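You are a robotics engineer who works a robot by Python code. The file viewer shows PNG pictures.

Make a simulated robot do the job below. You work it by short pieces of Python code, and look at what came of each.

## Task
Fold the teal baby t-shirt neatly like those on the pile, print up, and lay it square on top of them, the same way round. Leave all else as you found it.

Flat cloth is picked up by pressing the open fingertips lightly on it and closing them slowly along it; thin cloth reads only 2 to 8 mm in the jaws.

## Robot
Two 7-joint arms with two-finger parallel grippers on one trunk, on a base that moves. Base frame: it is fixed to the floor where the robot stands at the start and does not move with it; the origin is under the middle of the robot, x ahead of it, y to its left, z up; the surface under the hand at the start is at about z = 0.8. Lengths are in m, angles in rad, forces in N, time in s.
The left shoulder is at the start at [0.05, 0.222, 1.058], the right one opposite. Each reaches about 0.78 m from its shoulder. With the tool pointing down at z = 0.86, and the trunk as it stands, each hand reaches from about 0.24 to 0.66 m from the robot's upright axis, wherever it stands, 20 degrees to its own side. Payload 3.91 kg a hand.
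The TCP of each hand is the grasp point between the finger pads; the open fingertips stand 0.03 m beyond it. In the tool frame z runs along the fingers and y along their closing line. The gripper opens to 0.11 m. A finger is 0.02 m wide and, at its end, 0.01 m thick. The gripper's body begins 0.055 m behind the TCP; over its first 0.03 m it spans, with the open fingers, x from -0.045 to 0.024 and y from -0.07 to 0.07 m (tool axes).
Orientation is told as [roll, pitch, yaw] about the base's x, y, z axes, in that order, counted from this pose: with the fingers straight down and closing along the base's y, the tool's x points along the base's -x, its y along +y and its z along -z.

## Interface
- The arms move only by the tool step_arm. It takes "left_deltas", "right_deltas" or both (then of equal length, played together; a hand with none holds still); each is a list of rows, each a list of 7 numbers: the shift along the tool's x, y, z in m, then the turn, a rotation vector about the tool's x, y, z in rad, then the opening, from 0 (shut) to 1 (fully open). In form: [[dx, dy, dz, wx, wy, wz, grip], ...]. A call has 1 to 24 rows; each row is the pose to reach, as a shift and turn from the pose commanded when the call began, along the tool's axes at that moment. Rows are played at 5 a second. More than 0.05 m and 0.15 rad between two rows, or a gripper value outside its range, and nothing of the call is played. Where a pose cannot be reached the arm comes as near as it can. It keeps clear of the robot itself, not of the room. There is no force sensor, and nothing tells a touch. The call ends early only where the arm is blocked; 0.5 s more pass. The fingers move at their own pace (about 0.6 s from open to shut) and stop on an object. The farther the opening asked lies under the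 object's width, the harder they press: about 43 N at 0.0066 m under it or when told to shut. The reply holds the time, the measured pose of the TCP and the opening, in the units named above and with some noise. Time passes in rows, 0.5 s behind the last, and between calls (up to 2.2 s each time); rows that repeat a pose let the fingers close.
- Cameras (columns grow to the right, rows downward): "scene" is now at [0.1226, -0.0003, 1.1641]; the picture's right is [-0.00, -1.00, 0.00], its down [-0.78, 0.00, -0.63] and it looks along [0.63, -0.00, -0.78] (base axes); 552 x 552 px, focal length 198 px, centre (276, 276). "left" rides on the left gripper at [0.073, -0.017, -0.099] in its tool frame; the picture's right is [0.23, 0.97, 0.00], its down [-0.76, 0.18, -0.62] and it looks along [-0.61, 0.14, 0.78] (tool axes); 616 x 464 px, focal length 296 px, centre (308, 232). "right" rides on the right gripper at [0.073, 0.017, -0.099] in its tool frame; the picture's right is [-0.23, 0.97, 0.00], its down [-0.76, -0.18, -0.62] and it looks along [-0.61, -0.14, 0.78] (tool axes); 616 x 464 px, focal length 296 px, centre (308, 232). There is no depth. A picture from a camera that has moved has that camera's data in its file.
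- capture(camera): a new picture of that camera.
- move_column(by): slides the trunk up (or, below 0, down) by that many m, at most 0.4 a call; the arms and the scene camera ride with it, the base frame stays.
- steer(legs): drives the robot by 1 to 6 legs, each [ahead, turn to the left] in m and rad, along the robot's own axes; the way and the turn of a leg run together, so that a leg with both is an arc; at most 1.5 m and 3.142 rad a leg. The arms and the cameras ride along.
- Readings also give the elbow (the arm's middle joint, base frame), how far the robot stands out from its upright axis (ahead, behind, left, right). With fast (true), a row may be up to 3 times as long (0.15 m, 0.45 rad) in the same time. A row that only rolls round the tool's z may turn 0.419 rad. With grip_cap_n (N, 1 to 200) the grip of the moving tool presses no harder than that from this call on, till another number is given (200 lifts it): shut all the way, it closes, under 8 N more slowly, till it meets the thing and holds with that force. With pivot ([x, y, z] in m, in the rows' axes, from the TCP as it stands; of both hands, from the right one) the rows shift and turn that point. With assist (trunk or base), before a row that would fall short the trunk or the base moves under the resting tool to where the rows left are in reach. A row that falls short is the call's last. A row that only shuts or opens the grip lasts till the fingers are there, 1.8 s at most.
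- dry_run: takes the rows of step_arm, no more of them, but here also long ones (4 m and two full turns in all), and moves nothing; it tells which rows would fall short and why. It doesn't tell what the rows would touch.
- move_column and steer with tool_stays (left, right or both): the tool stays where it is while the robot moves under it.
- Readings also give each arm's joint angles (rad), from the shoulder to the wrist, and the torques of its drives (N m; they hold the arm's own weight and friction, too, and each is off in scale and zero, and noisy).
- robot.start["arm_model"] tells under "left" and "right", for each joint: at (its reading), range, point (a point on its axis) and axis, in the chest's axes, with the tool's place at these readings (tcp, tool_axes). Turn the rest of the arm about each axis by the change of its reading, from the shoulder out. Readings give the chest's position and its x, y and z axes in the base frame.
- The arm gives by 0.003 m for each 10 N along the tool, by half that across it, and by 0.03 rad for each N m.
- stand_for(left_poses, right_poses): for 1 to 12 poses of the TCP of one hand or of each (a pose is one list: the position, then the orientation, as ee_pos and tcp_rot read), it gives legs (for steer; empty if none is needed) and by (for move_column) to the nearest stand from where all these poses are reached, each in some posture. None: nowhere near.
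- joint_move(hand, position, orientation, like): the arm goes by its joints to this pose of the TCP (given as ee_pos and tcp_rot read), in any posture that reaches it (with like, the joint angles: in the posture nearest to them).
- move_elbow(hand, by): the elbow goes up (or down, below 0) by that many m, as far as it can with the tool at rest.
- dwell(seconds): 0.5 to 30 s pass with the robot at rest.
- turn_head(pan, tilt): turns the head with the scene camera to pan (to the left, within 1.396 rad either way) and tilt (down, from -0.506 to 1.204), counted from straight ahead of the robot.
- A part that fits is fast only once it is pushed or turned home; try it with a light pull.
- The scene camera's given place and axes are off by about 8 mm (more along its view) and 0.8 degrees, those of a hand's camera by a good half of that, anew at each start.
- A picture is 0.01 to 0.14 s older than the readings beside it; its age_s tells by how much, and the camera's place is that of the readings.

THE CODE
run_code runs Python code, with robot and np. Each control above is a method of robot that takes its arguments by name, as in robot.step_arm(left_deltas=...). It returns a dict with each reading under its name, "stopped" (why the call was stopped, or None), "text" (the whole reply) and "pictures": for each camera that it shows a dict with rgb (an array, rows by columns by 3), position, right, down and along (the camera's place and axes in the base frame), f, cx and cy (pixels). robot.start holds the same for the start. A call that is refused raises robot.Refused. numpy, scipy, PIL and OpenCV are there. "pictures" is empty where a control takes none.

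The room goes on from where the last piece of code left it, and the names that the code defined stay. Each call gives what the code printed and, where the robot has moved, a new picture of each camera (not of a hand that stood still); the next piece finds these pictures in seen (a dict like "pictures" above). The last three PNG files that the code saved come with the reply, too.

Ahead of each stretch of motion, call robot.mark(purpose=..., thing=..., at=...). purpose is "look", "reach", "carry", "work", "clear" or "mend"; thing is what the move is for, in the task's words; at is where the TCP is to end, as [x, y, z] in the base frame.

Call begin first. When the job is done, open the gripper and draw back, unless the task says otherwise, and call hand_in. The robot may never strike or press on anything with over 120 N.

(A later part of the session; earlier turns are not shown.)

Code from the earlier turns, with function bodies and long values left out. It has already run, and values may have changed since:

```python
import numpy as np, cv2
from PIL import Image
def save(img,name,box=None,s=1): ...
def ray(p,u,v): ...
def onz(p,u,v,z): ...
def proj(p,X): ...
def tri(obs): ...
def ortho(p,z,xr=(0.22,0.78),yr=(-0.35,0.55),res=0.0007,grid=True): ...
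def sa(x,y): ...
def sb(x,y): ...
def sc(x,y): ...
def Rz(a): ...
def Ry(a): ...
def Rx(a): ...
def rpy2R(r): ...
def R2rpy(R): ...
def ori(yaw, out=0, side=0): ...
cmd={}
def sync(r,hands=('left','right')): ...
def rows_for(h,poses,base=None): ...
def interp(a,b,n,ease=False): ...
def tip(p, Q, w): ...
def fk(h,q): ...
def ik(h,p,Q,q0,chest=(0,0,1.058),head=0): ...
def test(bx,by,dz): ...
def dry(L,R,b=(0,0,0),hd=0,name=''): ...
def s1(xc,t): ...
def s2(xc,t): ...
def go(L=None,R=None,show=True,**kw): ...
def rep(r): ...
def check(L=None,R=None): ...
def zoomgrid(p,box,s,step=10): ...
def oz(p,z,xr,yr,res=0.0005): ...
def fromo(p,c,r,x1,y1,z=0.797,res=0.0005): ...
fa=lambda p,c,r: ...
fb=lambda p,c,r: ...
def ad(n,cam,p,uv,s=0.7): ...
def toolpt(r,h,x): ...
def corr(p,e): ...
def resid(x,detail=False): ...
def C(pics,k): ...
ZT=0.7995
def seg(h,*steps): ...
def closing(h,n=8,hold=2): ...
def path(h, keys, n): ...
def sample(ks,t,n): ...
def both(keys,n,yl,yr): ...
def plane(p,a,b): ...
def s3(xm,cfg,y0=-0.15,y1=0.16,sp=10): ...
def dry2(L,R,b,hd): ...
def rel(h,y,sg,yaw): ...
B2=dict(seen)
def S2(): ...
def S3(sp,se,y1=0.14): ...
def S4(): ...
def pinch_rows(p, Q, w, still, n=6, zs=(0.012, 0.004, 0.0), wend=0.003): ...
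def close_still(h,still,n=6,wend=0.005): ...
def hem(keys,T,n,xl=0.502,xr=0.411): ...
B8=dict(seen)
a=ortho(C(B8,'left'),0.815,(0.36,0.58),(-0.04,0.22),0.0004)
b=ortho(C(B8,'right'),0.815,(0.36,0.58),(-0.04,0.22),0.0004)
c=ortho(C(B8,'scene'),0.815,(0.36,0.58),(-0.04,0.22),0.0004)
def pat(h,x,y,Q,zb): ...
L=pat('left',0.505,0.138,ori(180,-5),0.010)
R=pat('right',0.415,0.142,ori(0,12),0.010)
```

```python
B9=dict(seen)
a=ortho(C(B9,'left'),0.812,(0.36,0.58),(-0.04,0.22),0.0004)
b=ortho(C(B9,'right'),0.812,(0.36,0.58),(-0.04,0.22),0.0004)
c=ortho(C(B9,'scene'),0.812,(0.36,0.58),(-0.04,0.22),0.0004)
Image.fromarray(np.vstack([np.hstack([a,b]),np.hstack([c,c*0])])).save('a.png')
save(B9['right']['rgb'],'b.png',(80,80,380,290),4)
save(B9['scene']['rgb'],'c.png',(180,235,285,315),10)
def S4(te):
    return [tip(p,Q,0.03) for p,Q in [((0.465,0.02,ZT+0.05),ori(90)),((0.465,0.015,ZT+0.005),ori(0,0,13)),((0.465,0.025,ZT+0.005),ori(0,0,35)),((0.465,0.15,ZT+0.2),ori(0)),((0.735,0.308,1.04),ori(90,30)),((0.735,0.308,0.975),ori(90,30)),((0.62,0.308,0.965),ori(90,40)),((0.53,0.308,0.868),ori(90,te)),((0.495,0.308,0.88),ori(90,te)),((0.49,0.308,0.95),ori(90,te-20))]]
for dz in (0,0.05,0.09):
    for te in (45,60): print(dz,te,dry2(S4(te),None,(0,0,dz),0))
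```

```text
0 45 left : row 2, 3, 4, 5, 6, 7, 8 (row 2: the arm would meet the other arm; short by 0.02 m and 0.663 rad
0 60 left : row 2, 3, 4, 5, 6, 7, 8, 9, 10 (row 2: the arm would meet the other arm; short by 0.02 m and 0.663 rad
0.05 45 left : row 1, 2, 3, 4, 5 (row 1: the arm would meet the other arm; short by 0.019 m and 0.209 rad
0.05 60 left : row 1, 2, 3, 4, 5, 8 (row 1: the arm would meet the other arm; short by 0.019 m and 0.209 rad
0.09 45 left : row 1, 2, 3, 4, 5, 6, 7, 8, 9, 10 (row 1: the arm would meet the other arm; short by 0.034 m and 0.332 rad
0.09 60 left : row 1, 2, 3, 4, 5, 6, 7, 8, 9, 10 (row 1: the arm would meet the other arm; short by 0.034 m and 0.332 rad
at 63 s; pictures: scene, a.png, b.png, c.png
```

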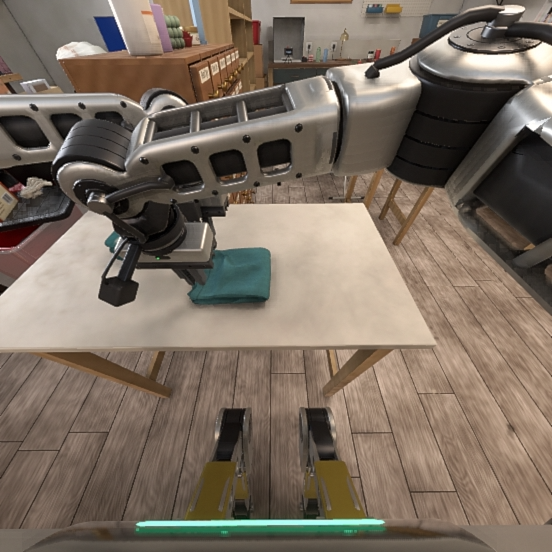

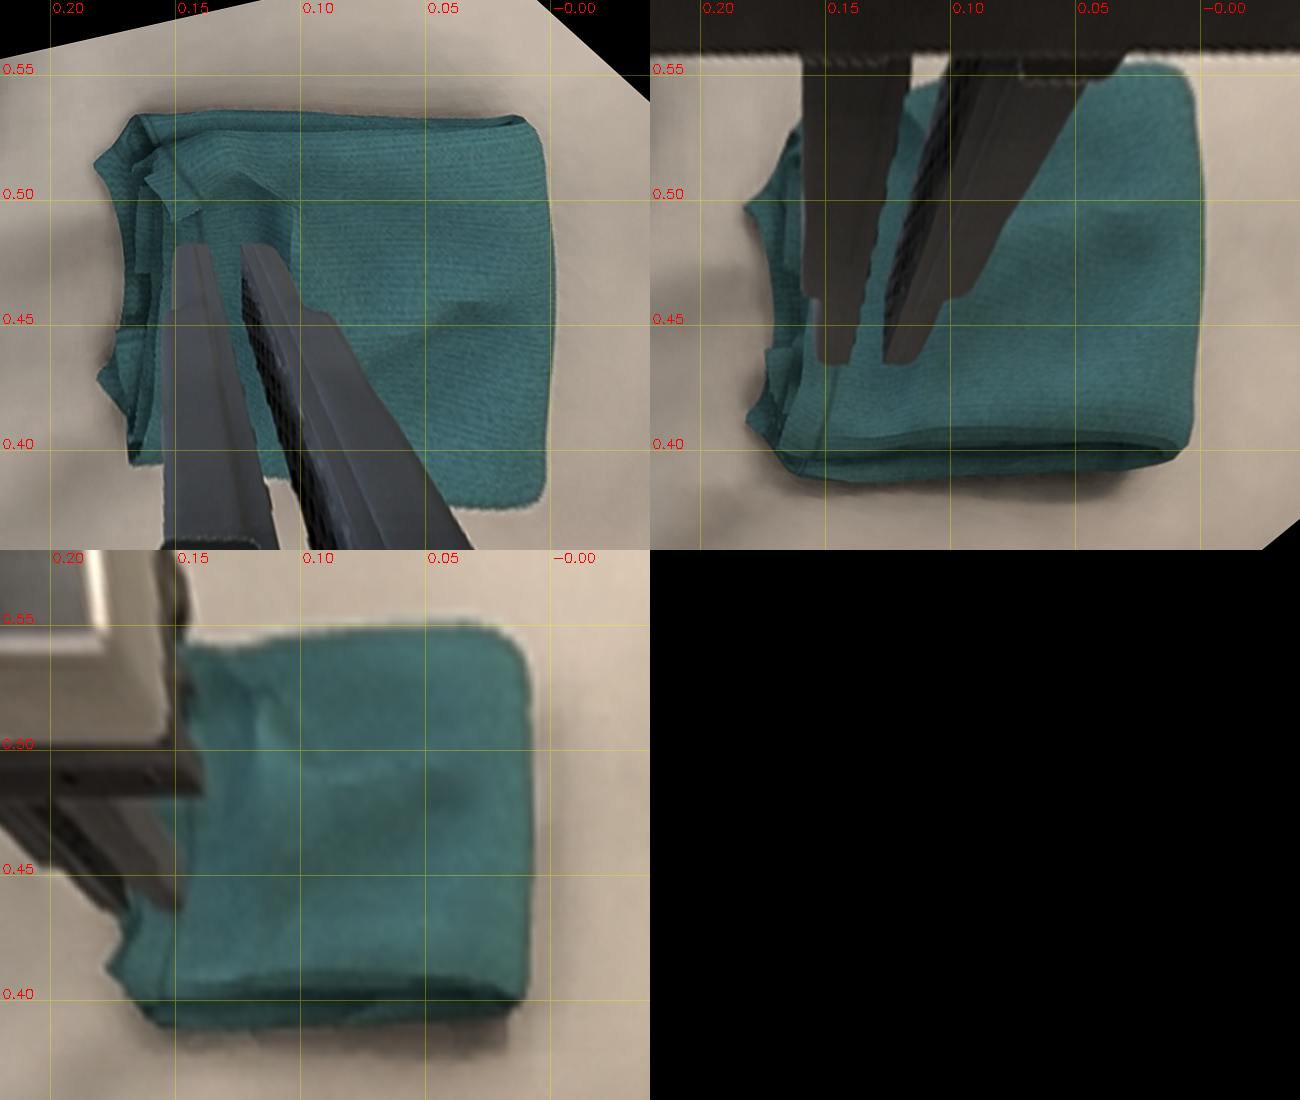

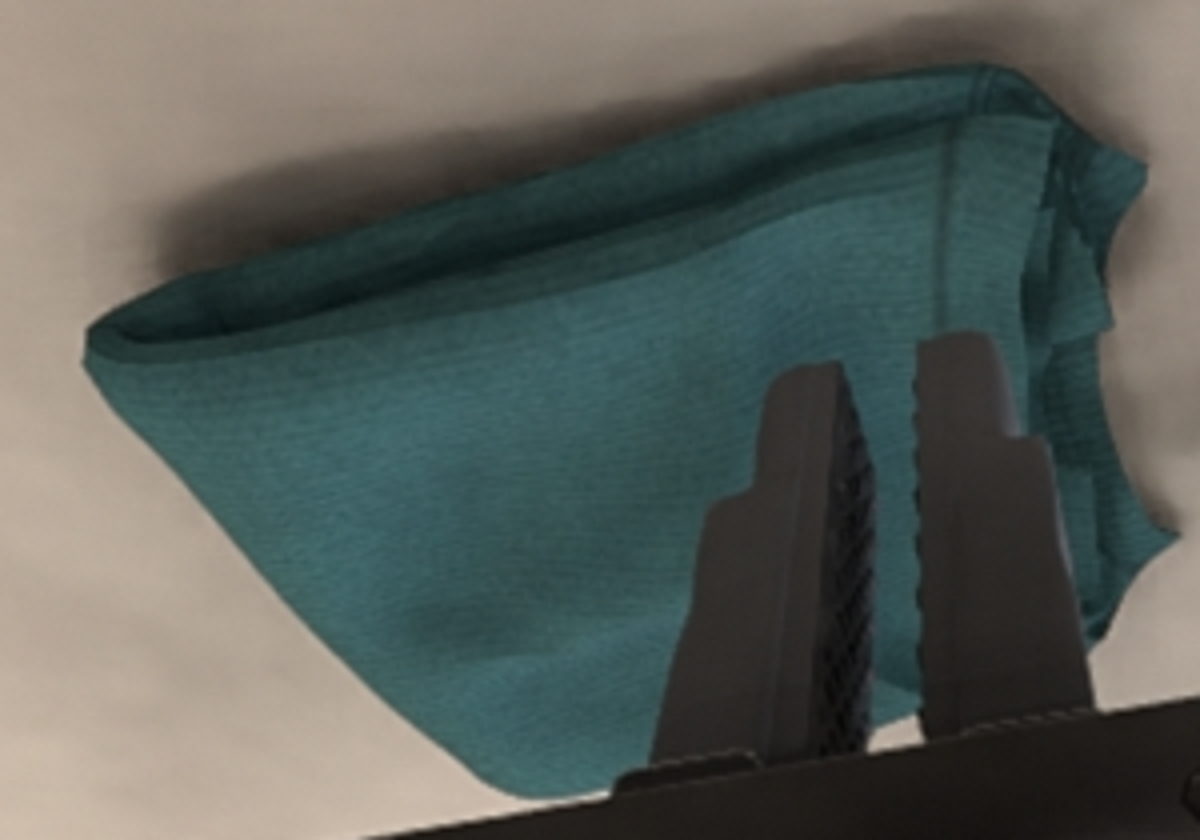

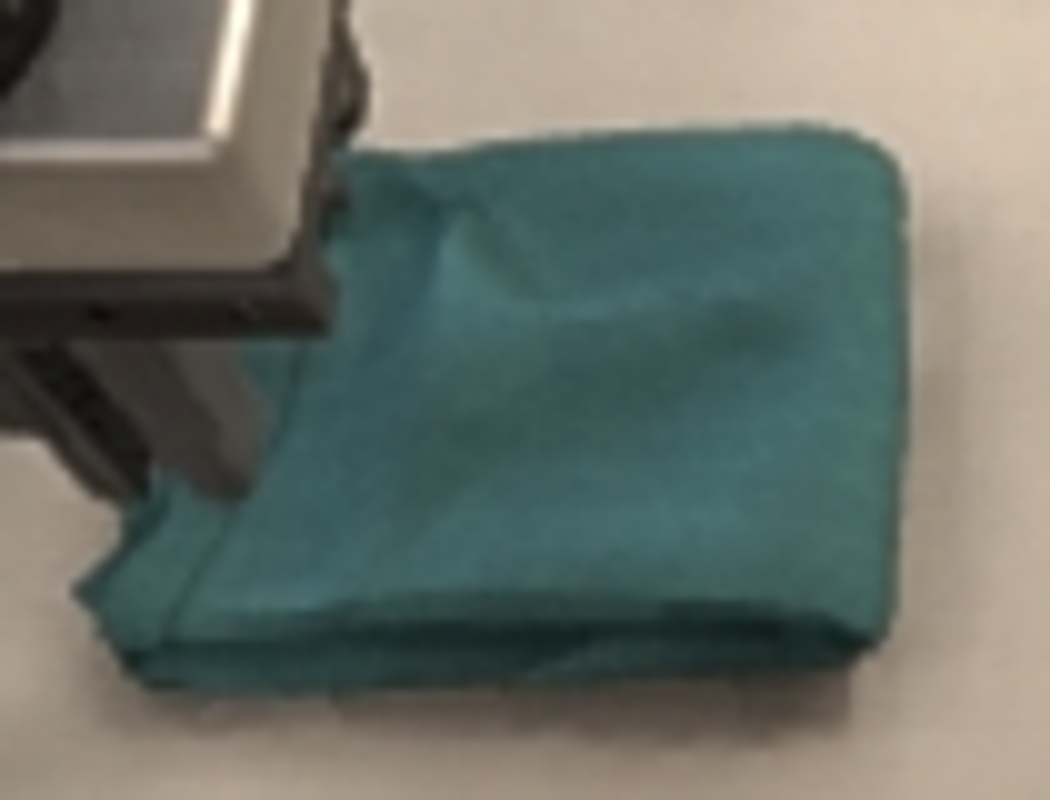

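```python
def pat2(h,x,y,Q,zb):
    return sample([cmd[h],tip([x,y+0.02,ZT+0.055],Q,0.008),tip([x,y,ZT+0.034],Q,0.008),tip([x,y,ZT+0.016],Q,0.008),tip([x,y,ZT+zb],Q,0.008),tip([x,y,ZT+zb],Q,0.008),tip([x,y,ZT+0.055],Q,0.008)],[0,5,8,11,13,15,19],19)
L=pat2('left',0.518,0.026,ori(180,-4),0.007);R=pat2('right',0.414,0.028,ori(0,10),0.008)
robot.mark(purpose='work',thing='fold of the teal baby t-shirt',at=[0.52,0.026,0.837])
if check(L,R): r=go(L,R)
```

```text
left_deltas 19 rows, max step 0.025 m 0.003 rad
right_deltas 19 rows, max step 0.025 m 0.007 rad
every row is in reach
left tip [0.5148 0.0271 0.8553] err mm [-3.1  1.2  0.8] rot [-0.2  0.2 -0.1] open 0.0082 
   q [1.688, 0.26, -1.688, 1.401, -1.375, 1.532, 1.122] tq [14.0, 0.28, 5.73, 0.14, 0.09, 0.1, 0.02]
right tip [0.4117 0.0267 0.8548] err mm [-2.3 -1.2  0.4] rot [-0.2  0.1  0.1] open 0.0085 
   q [1.752, 0.192, -1.696, 1.916, -1.606, 1.452, -1.419] tq [11.41, 0.35, 5.81, -0.76, -0.05, 0.09, -0.04]
t 67.7 chest [0.0487, -0.0003, 1.0598]
at 68 s; pictures: scene, right, left
```

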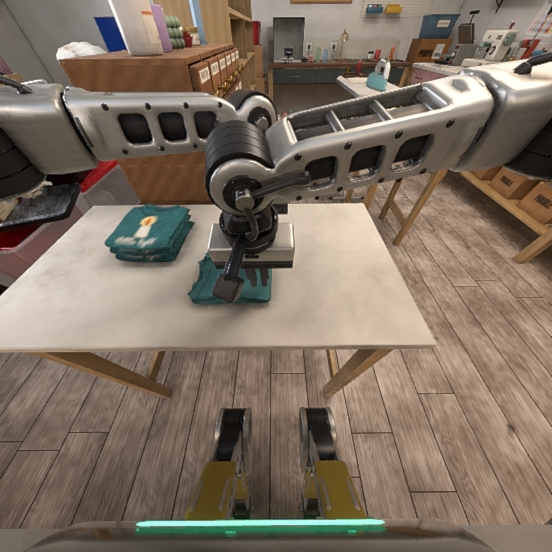

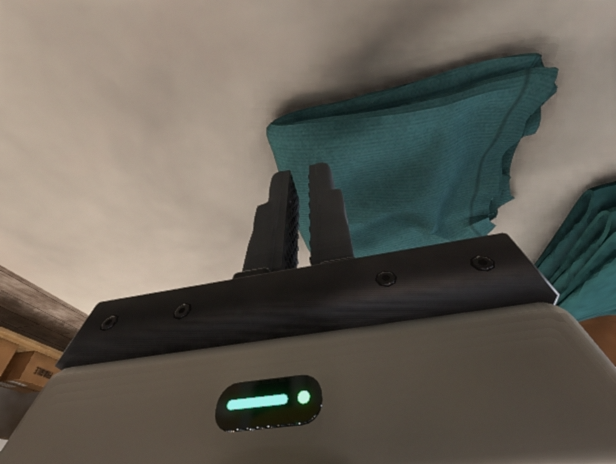

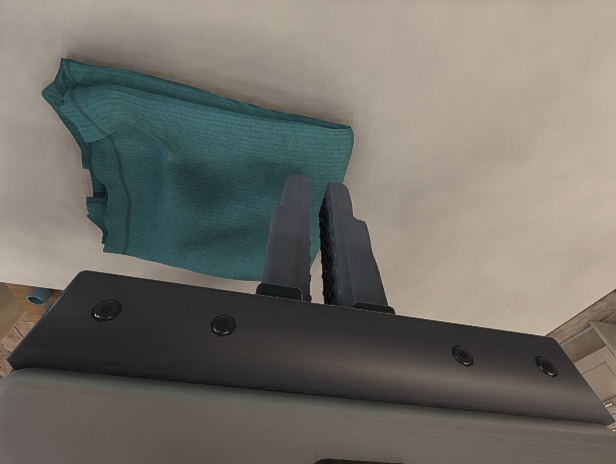

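```python
ks=[cmd['left'],tip([0.51,0.03,ZT+0.075],ori(135,-2),0.015),tip([0.49,0.025,ZT+0.075],ori(70,0,5),0.026),tip([0.466,0.012,ZT+0.045],ori(0,0,13),0.036)]
L=sample(ks,[0,6,15,24],24)
R=sample([cmd['right'],tip([0.39,-0.03,ZT+0.085],ori(0,8),0.015),tip([0.39,-0.19,ZT+0.13],ori(0,4),0.03),tip([0.40,-0.27,ZT+0.15],ori(0,0),0.04)],[0,3,9,14],14)
robot.mark(purpose='reach',thing='folded teal baby t-shirt',at=[0.466,0.008,0.835])
if check(L,R): r=go(L,R)
for dz in (0,0.05,0.09):
    for te in (45,60): print(dz,te,dry2(S4(te)[1:],None,(0,0,dz),0))
B10=dict(seen)
```

```text
left_deltas 24 rows, max step 0.006 m 0.137 rad
right_deltas 24 rows, max step 0.030 m 0.014 rad
every row is in reach
left tip [0.463  0.0134 0.8442] err mm [-2.8  1.4 -0.3] rot [-0.2  0.4 -0.2] open 0.0359 
   q [1.649, 0.136, -1.663, 1.546, -1.524, 1.712, -1.744] tq [12.19, -0.35, 5.56, -0.13, 0.06, 0.37, -0.06]
right tip [ 0.3986 -0.2731  0.9509] err mm [-1.4 -3.1  1.4] rot [ 0.  -0.1  0.1] open 0.0405 
   q [1.915, 1.189, -1.555, 2.11, -1.283, 1.785, -2.19] tq [7.91, -2.14, 4.97, -1.74, 0.05, 0.08, -0.03]
t 73.1 chest [0.0498, 0.0007, 1.0591]
0 45 every row is in reach
0 60 every row is in reach
0.05 45 every row is in reach
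0.05 60 left : row 7 (row 7: joint 5 at its end ; short by 0.022 m and 0.052 rad
0.09 45 every row is in reach
0.09 60 left : row 7 (row 7: joint 5 at its end ; short by 0.04 m and 0.105 rad
at 73 s; pictures: scene, right, left
```

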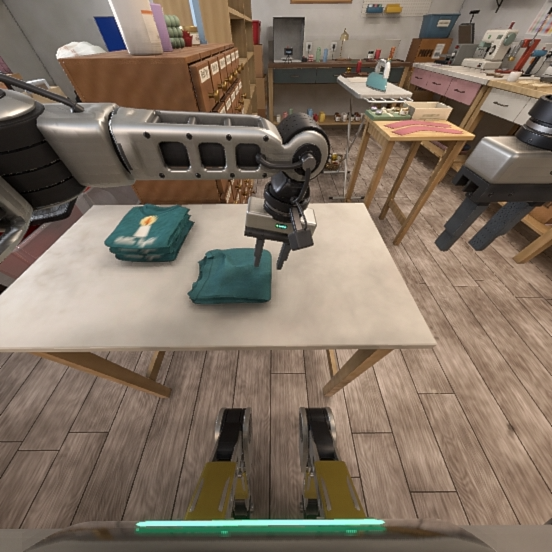

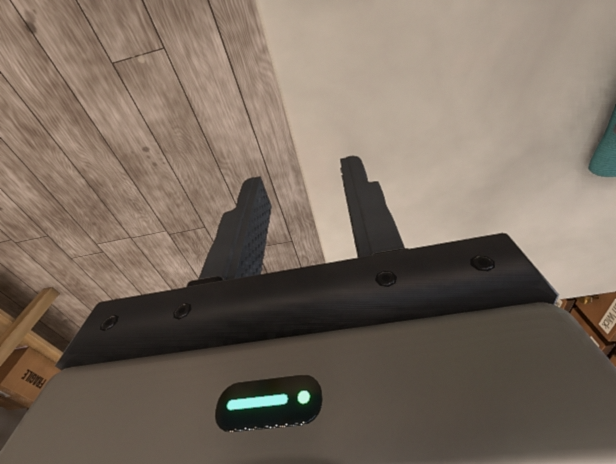

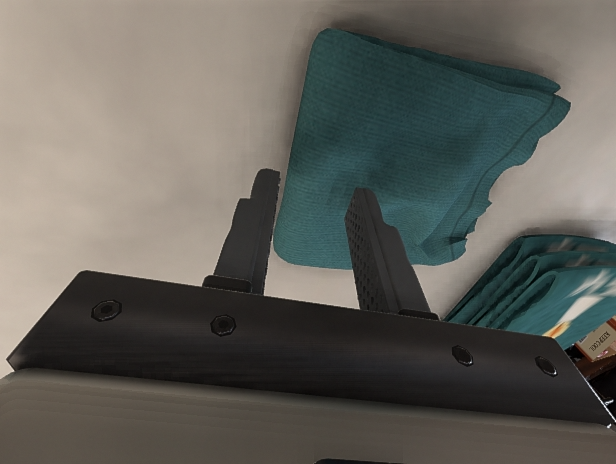

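```python
a=ortho(C(B10,'left'),0.812,(0.36,0.58),(-0.04,0.22),0.0004)
c=ortho(C(B10,'scene'),0.812,(0.36,0.58),(-0.04,0.22),0.0004)
Image.fromarray(np.hstack([a,c])).save('a.png')
```

```text
at 73 s; pictures: a.png
```

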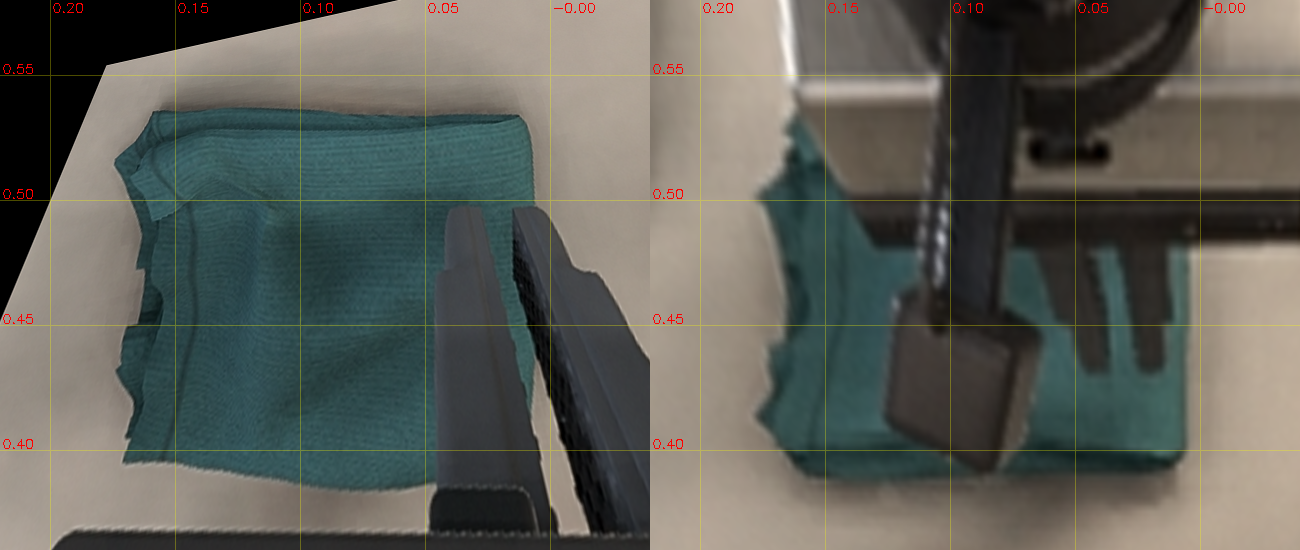

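```python
B10=dict(seen)
a=ortho(C(B10,'left'),0.812,(0.36,0.58),(-0.04,0.22),0.0004)
c=ortho(C(B10,'scene'),0.812,(0.36,0.58),(-0.04,0.22),0.0004)
Image.fromarray(np.hstack([a,c])).save('a.png')
```

```text
at 73 s; pictures: a.png
```

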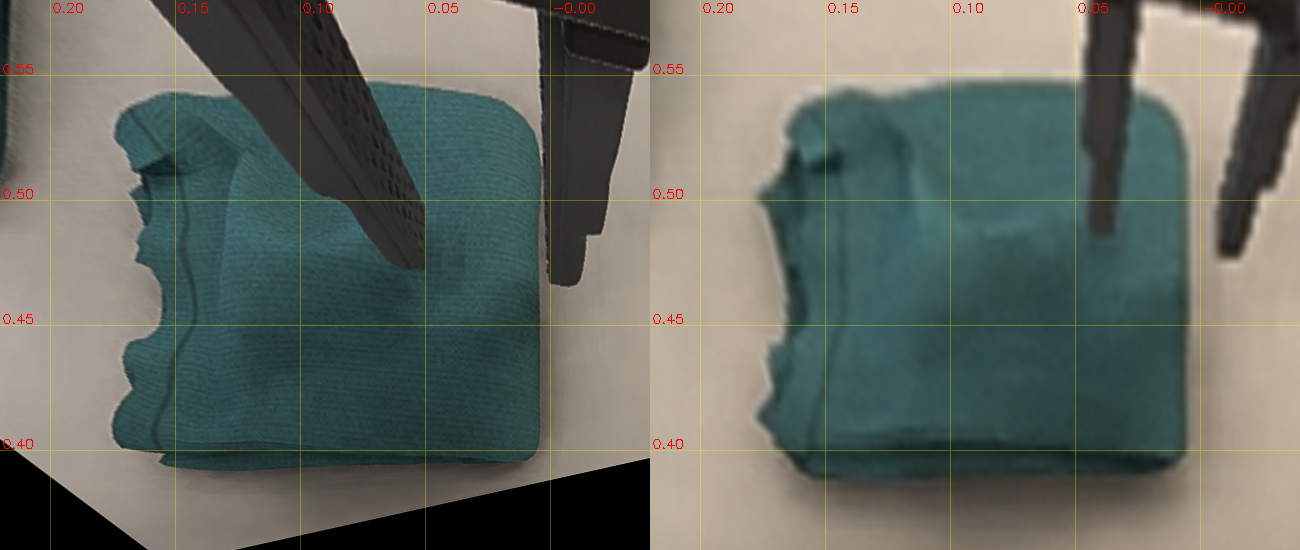

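```python
def scoop(w,th,zo,yi=0.032,wc=None):
    t=np.radians(th);we=max(w,0.007)
    mid=[0.466,yi-we/2*np.cos(t),ZT+zo+we/2*np.sin(t)]
    return tip(mid,ori(0,0,th),w)
w0=cmd['left'][2]*0.11
L=[scoop(w0,12,0.03,0.031),scoop(w0,11,0.018),scoop(w0,10,0.009),scoop(w0,10,0.003),scoop(w0,10,-0.001),scoop(w0,10,-0.001),
   scoop(0.032,11,-0.001),scoop(0.028,13,-0.0008),scoop(0.024,15,-0.0006),scoop(0.020,18,-0.0004),scoop(0.016,21,0),scoop(0.012,24,0.0002),scoop(0.008,27,0.0005),scoop(0.004,28,0.0005),scoop(0,28,0.0005),scoop(0,28,0.0005)]
robot.mark(purpose='reach',thing='folded teal baby t-shirt',at=[0.466,0.015,0.828])
if check(L): r=go(L)
```

```text
left_deltas 16 rows, max step 0.012 m 0.052 rad
every row is in reach
left tip [0.4634 0.0272 0.805 ] err mm [-2.6 -1.7  3.4] rot [-0.   0.1 -0.1] open 0.0036 
   q [1.66, -0.031, -1.878, 1.396, -1.508, 1.766, -1.745] tq [9.36, 0.88, 2.54, -0.44, -0.32, -0.34, 0.02]
right tip [ 0.3991 -0.2728  0.9516] err mm [-1.  -2.9  2.1] rot [ 0.1 -0.2  0.1] open 0.0405 
   q [1.916, 1.187, -1.555, 2.11, -1.281, 1.787, -2.19] tq [7.98, -2.73, 5.25, -1.55, 0.04, 0.01, -0.07]
t 76.7 chest [0.0487, -0.0004, 1.0586]
at 77 s; pictures: scene, left
```

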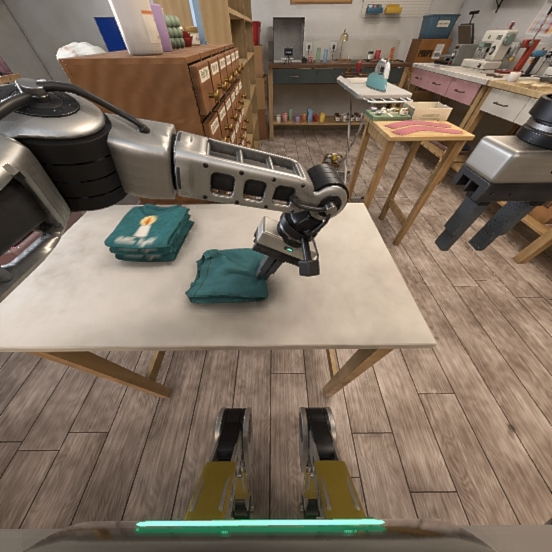

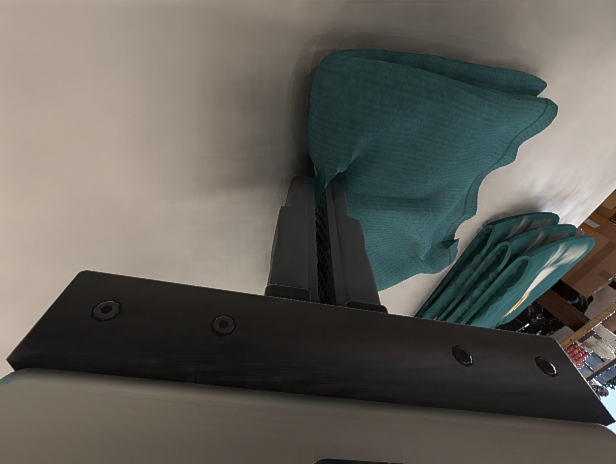

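```python
B11=dict(seen)
save(B11['left']['rgb'],'a.png',(260,100,420,260),6)
L=sample([cmd['left'],tip([0.466,0.034,ZT+0.025],ori(0,0,26),0),tip([0.466,0.055,ZT+0.08],ori(0,0,18),0),tip([0.466,0.10,ZT+0.145],ori(0,0,8),0),tip([0.468,0.135,ZT+0.195],ori(0,3,0),0)],[0,3,7,12,16],16)
robot.mark(purpose='carry',thing='folded teal baby t-shirt',at=[0.51,0.308,0.888])
if check(L): r=go(L)
```

```text
left_deltas 16 rows, max step 0.017 m 0.037 rad
every row is in reach
left tip [0.4666 0.1373 0.9923] err mm [-1.4  2.4 -2.2] rot [-0.2  0.  -0.4] open 0.0033 
   q [1.929, 0.661, -1.504, 1.792, -1.274, 1.758, -1.981] tq [11.72, -0.59, 6.02, -0.67, 0.0, -0.17, 0.0]
right tip [ 0.3987 -0.274   0.9507] err mm [-1.3 -4.1  1.2] rot [ 0.1 -0.1  0.1] open 0.0405 
   q [1.915, 1.189, -1.555, 2.11, -1.283, 1.785, -2.19] tq [7.92, -2.45, 5.23, -1.45, 0.07, 0.04, -0.03]
t 80.4 chest [0.0491, -0.0006, 1.0593]
at 80 s; pictures: scene, left, a.png
```

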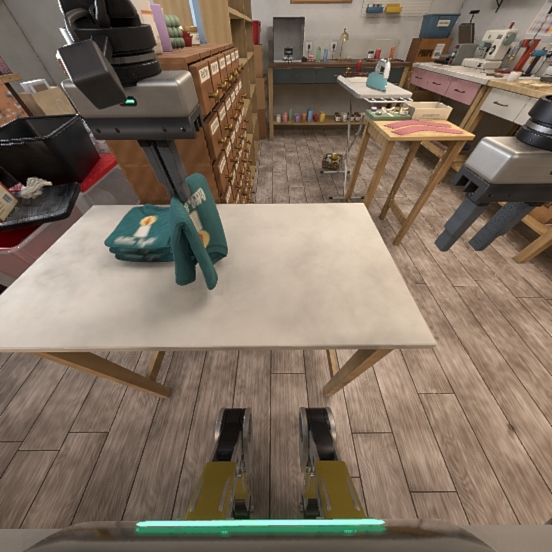

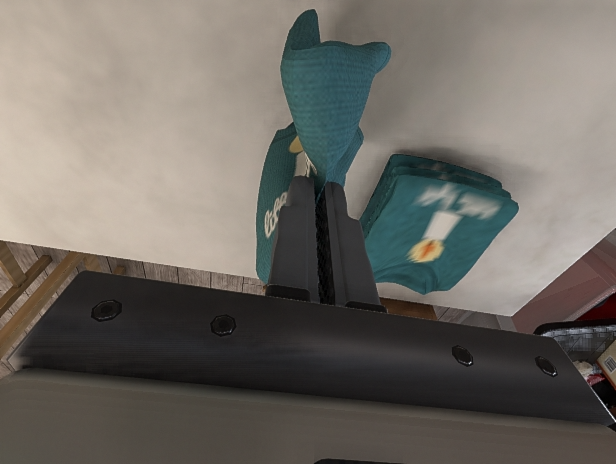

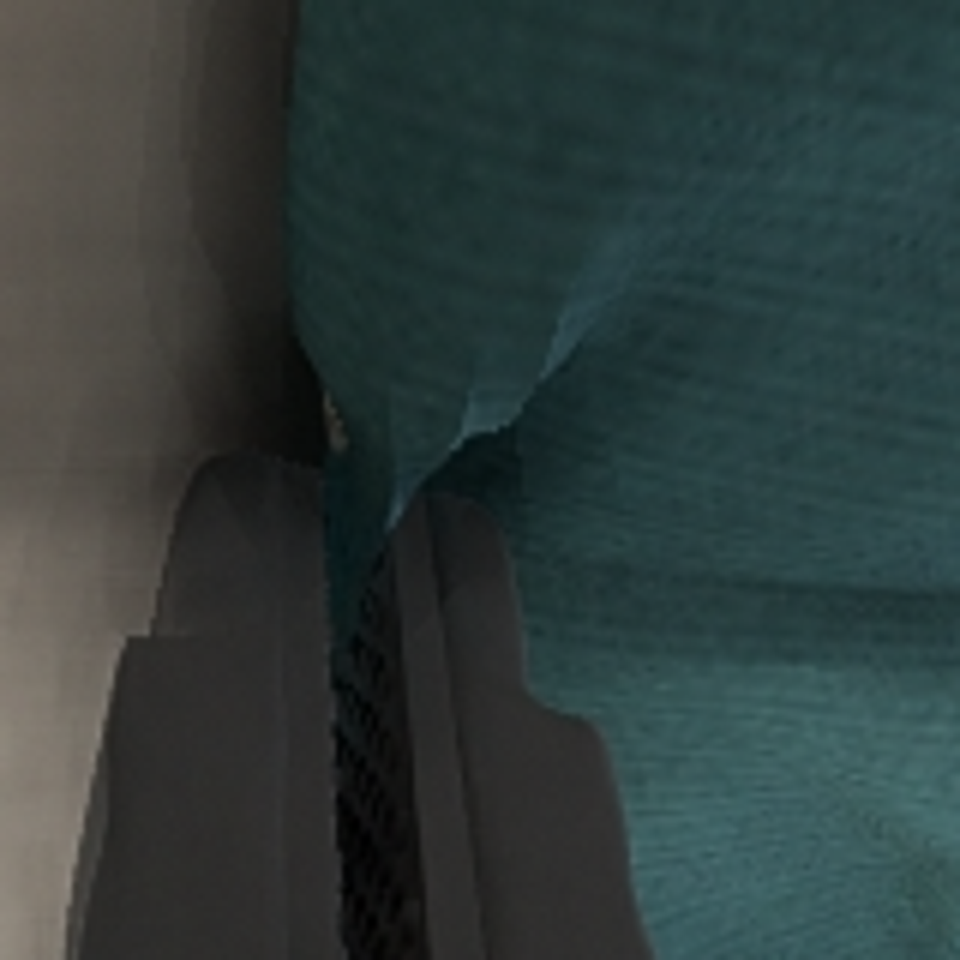

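```python
B12=dict(seen)
save(B12['scene']['rgb'],'a.png',(140,160,260,300),8)
save(B12['left']['rgb'],'b.png',(220,0,420,300),4)
```

```text
at 80 s; pictures: a.png, b.png
```

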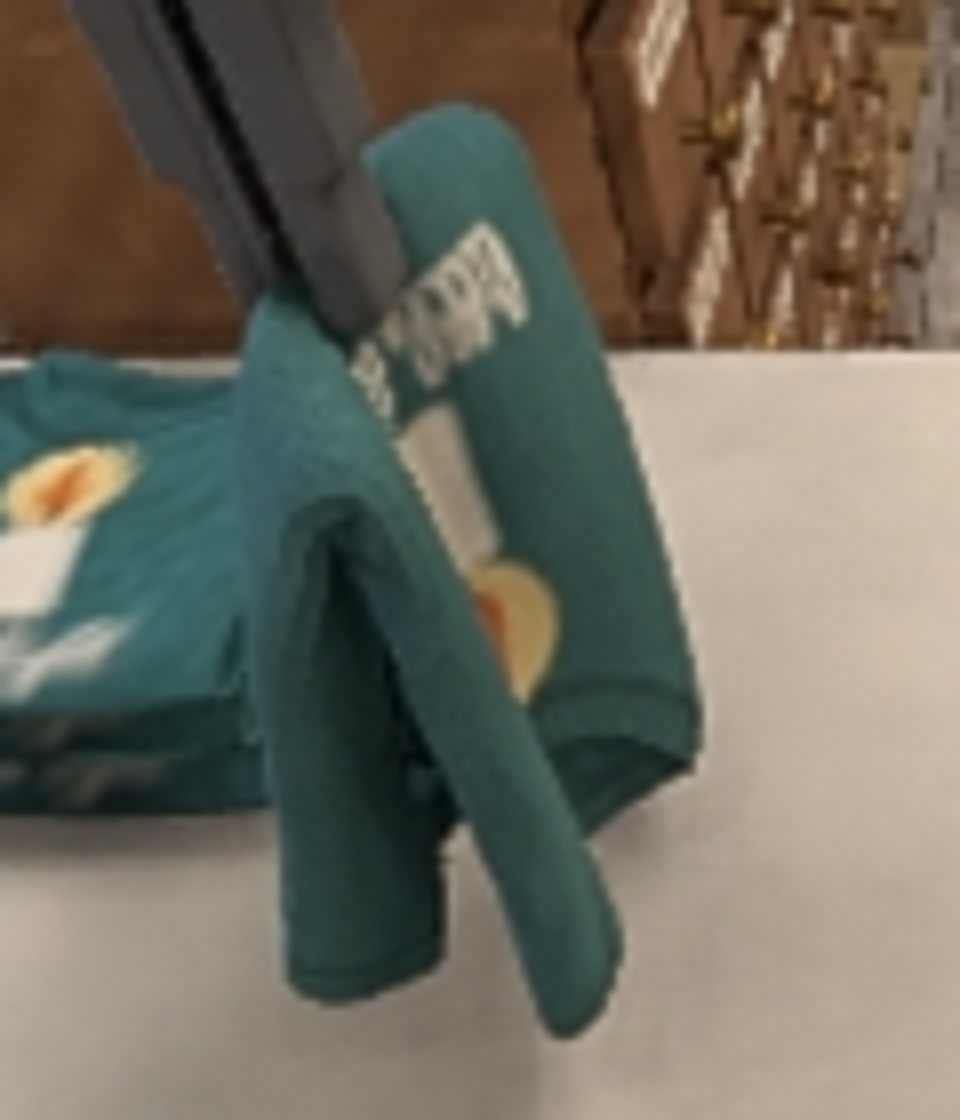

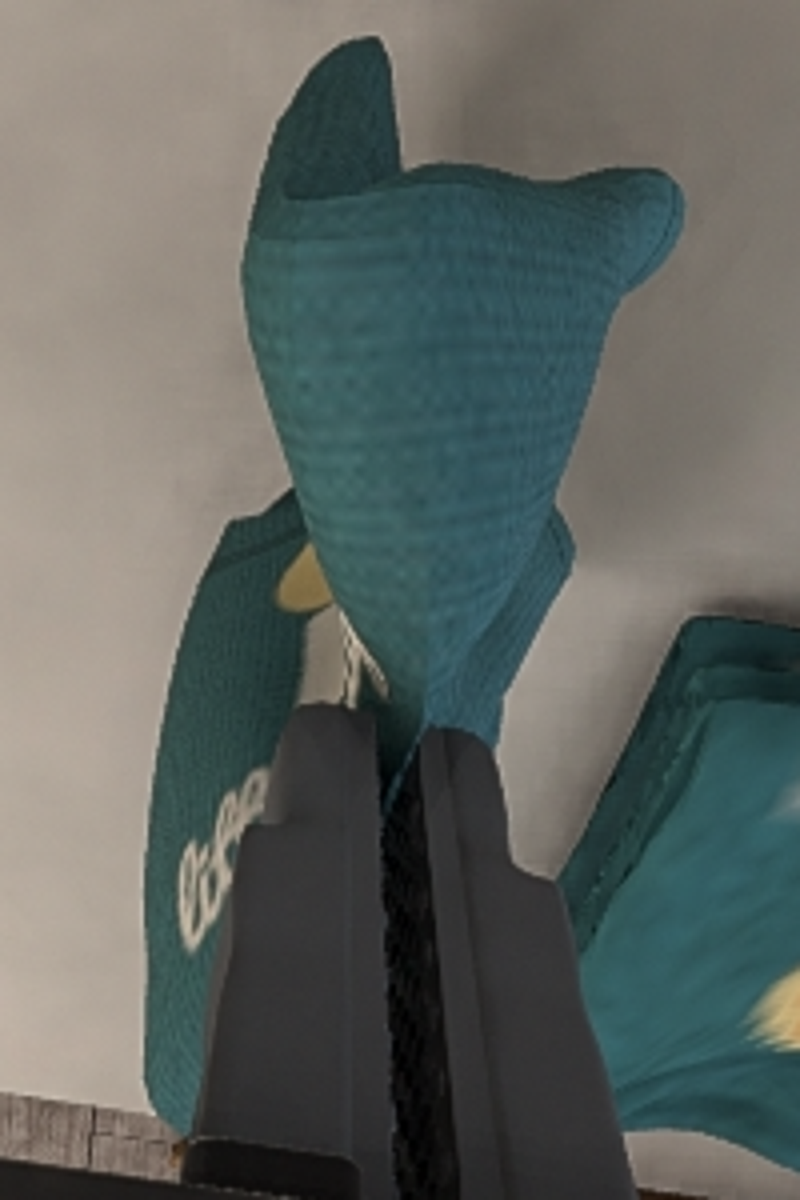

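```python
s_,l=C(B12,'scene'),C(B12,'left')
f1=lambda x,y:(140+x/8,160+y/8);f2=lambda x,y:(220+x/4,y/4)
tp=np.array([0.4666,0.1373,0.9923])
for n,a,b in [('near shoulder',(565,1036),(372,38)),('near hem',(330,1000),(675,190)),('far neck',(695,766),(230,522)),('disc edge',(555,620),(277,597)),('far fold corner',(455,105),(175,1125)),('near fold corner',(335,497),(410,183)),('little l',(505,240),(185,930))]:
    X,e=tri([(s_,*f1(*a)),(l,*f2(*b))]);print(n,(X-tp).round(3),e)
# pile again, from several views
Image.fromarray(np.hstack([ortho(C(B,k),0.851,(0.47,0.73),(0.19,0.43),0.0005) for B,k in ((B2,'left'),(B12,'left'),(B10,'scene'))])).save('a.png')
```

```text
near shoulder [-0.062 -0.017 -0.153] [array([ 0., -0.]), array([0., 0.])]
near hem [-0.051  0.046 -0.155] [array([-1.1,  0.3]), array([-2.6,  0.7])]
far neck [ 0.04  -0.029 -0.165] [array([-0.2,  0.2]), array([-0.6,  0.3])]
disc edge [ 0.021 -0.014 -0.094] [array([ 0.8, -0.5]), array([ 2.3, -1.1])]
far fold corner [ 0.046 -0.018  0.017] [array([ 0.5, -0.8]), array([ 2. , -1.9])]
near fold corner [-0.062 -0.016 -0.   ] [array([-1.8,  0.6]), array([-6.6,  2.4])]
little l [ 0.034 -0.022 -0.006] [array([-0.3,  0.3]), array([-1. ,  0.7])]
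at 80 s; pictures: a.png
```

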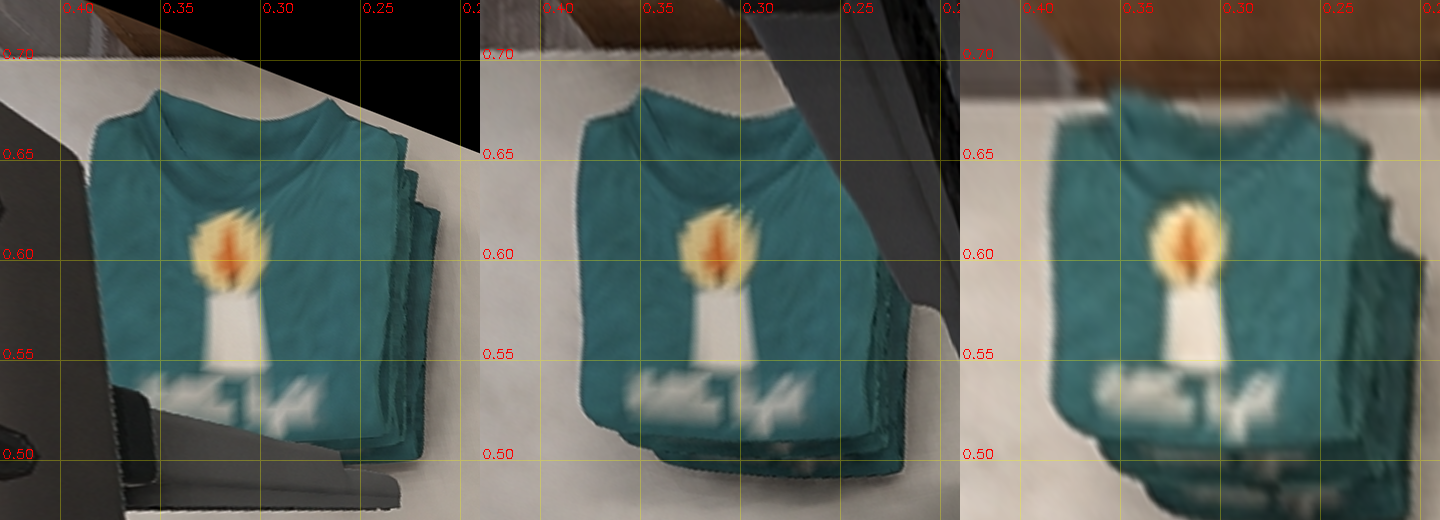

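```python
ks=[cmd['left'],tip([0.485,0.145,1.04],ori(15,12),0),tip([0.56,0.215,1.055],ori(48,22),0),tip([0.66,0.295,1.05],ori(80,29),0),tip([0.718,0.309,1.035],ori(90,32),0)]
L=sample(ks,[0,5,11,17,22],22)
if check(L): r=go(L)
```

```text
left_deltas 22 rows, max step 0.024 m 0.100 rad
every row is in reach
left tip [0.717  0.3096 1.0342] err mm [-0.9  0.6 -0.7] rot [ 0.1  0.2 -0.2] open 0.0032 
   q [1.871, 0.649, -1.538, 0.988, -1.674, 1.356, -1.227] tq [14.66, -1.36, 4.73, 0.73, -0.17, -0.83, 0.08]
right tip [ 0.3987 -0.2739  0.9508] err mm [-1.3 -3.9  1.3] rot [ 0.  -0.1  0.1] open 0.0405 
   q [1.916, 1.189, -1.555, 2.11, -1.283, 1.787, -2.19] tq [7.84, -2.43, 5.0, -1.34, 0.04, 0.03, -0.02]
t 87.4 chest [0.049, -0.0004, 1.059]
at 87 s; pictures: scene, left
```

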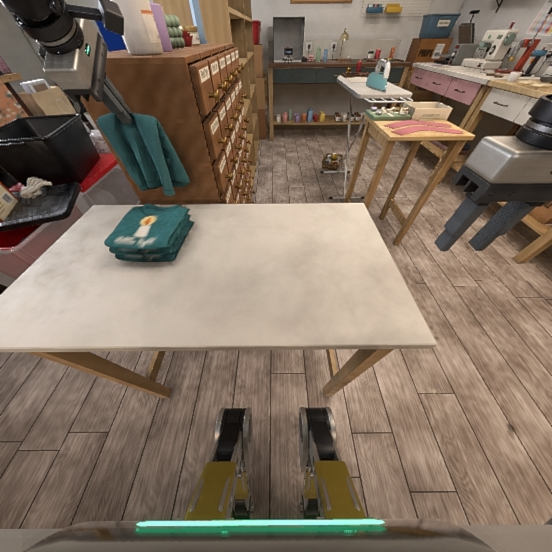

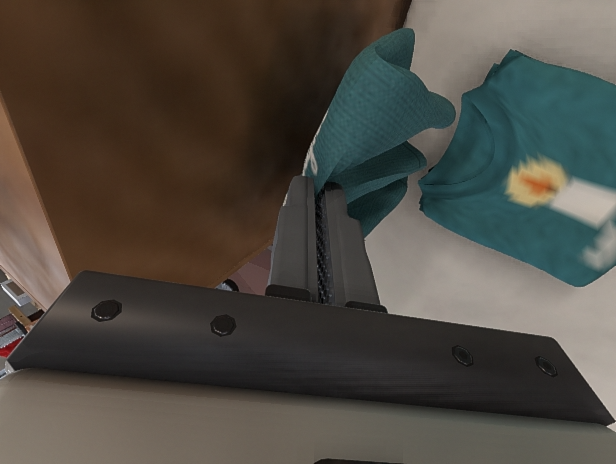

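```python
B13=dict(seen)
save(B13['scene']['rgb'],'a.png',(85,95,215,275),6)
save(B13['left']['rgb'],'b.png',(280,10,500,260),4)
s_,l=C(B13,'scene'),C(B13,'left')
for u,v in [(454,115),(412,30),(426,160)]: print(onz(l,u,v,0.88).round(3))
```

```text
[0.685 0.28  0.88 ]
[0.74  0.236 0.88 ]
[0.688 0.32  0.88 ]
at 87 s; pictures: a.png, b.png
```

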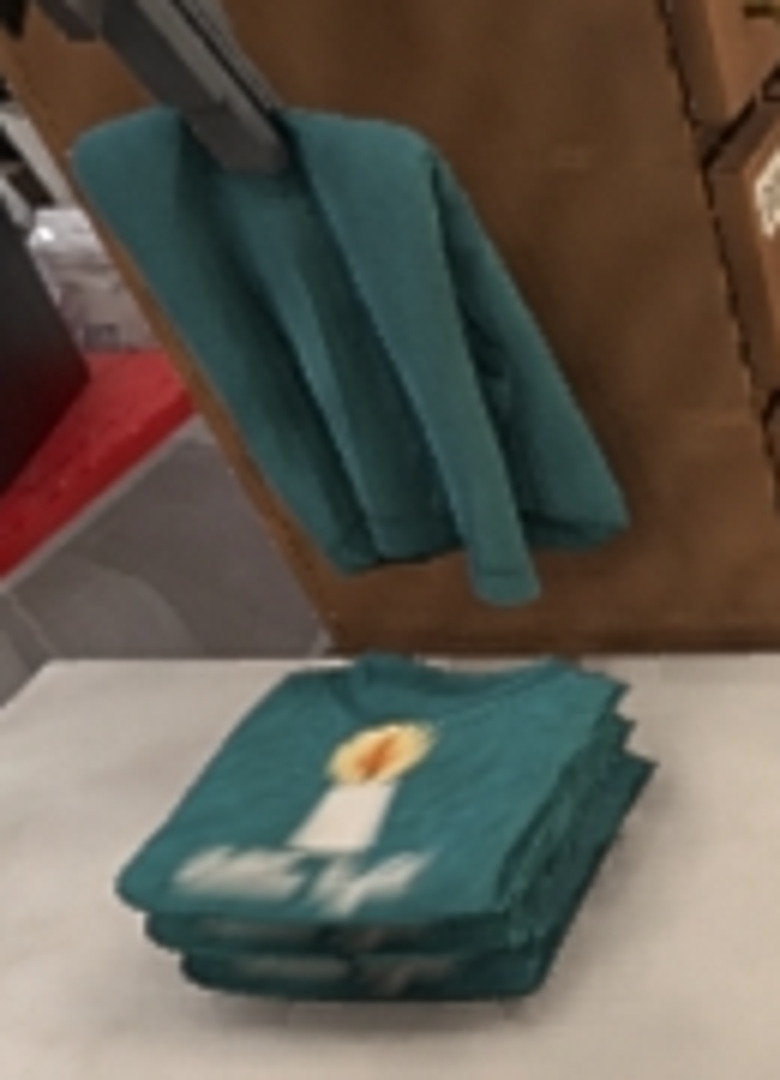

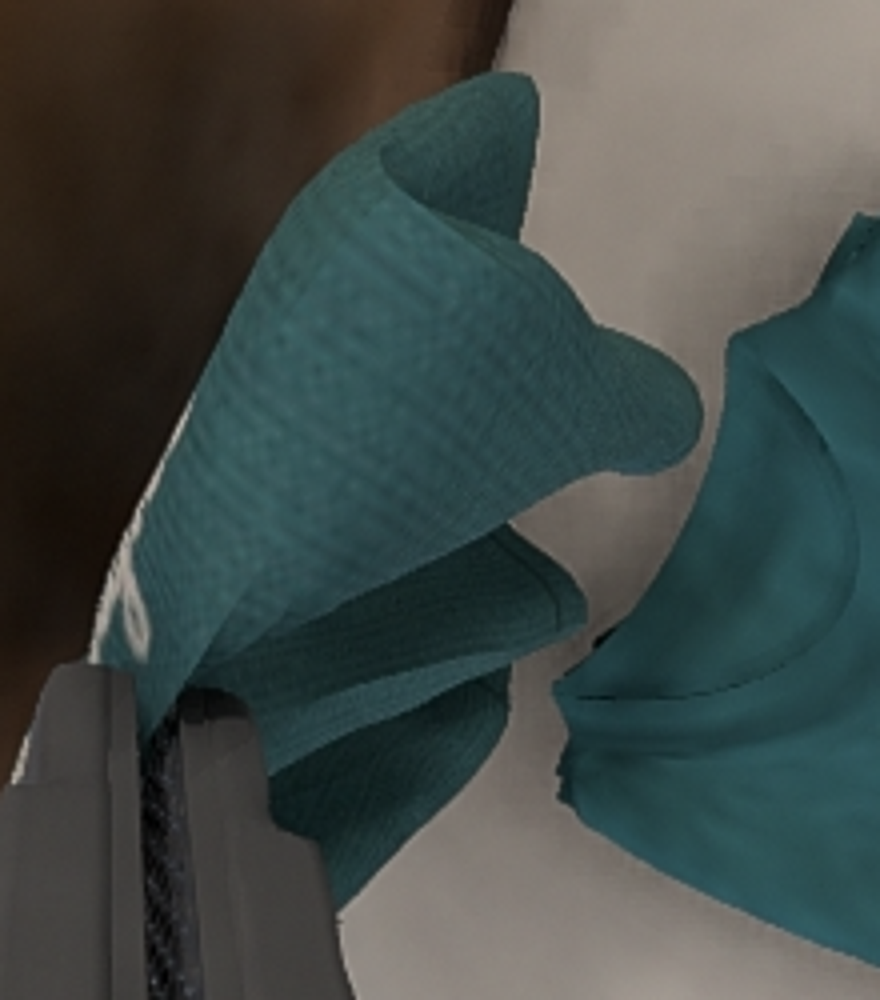

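```python
keys=[(0.727,1.012,34),(0.724,0.986,35),(0.66,0.979,38),(0.60,0.957,43),(0.562,0.922,49),(0.538,0.888,54)]
L=sample([cmd['left']]+[tip([x,0.309,z],ori(90,o),0) for x,z,o in keys],[0,3,6,11,16,20,24],24)
if check(L): r=go(L)
```

```text
left_deltas 24 rows, max step 0.017 m 0.026 rad
every row is in reach
left tip [0.5355 0.3098 0.8865] err mm [-2.4  0.9 -1.4] rot [-0.2  0.1 -0.2] open 0.0032 
   q [1.527, 1.438, -1.693, 2.297, -2.55, 0.935, -0.36] tq [6.71, 0.04, 5.51, 1.08, -0.33, -0.53, -0.04]
right tip [ 0.3987 -0.2739  0.9508] err mm [-1.3 -3.9  1.3] rot [ 0.  -0.1  0.1] open 0.0405 
   q [1.915, 1.189, -1.555, 2.11, -1.283, 1.785, -2.19] tq [8.09, -2.45, 5.18, -1.5, 0.04, 0.02, -0.03]
t 94.9 chest [0.049, -0.0004, 1.0593]
at 95 s; pictures: scene, left
```

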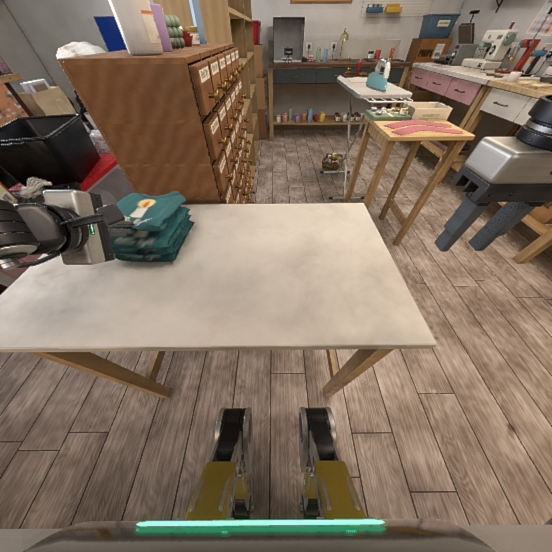

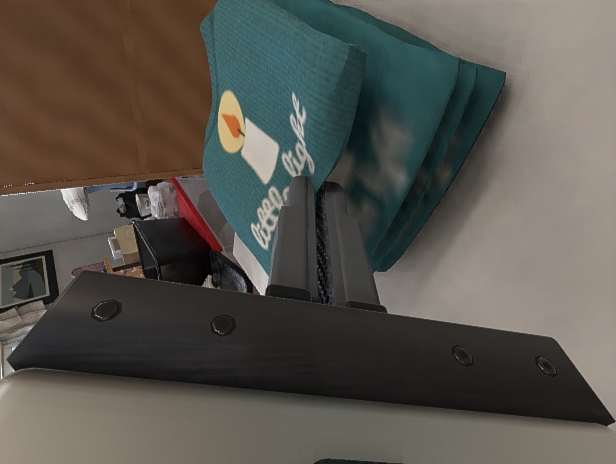

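```python
B14=dict(seen)
save(B14['scene']['rgb'],'a.png',(90,175,210,275),9)
s_,l=C(B14,'scene'),C(B14,'left')
save(B14['left']['rgb'],'b.png',(180,0,520,290),3)
Image.fromarray(np.hstack([ortho(p,0.878,(0.47,0.73),(0.19,0.43),0.0005) for p in (s_,l)])).save('c.png')
```

```text
at 95 s; pictures: a.png, b.png, c.png
```

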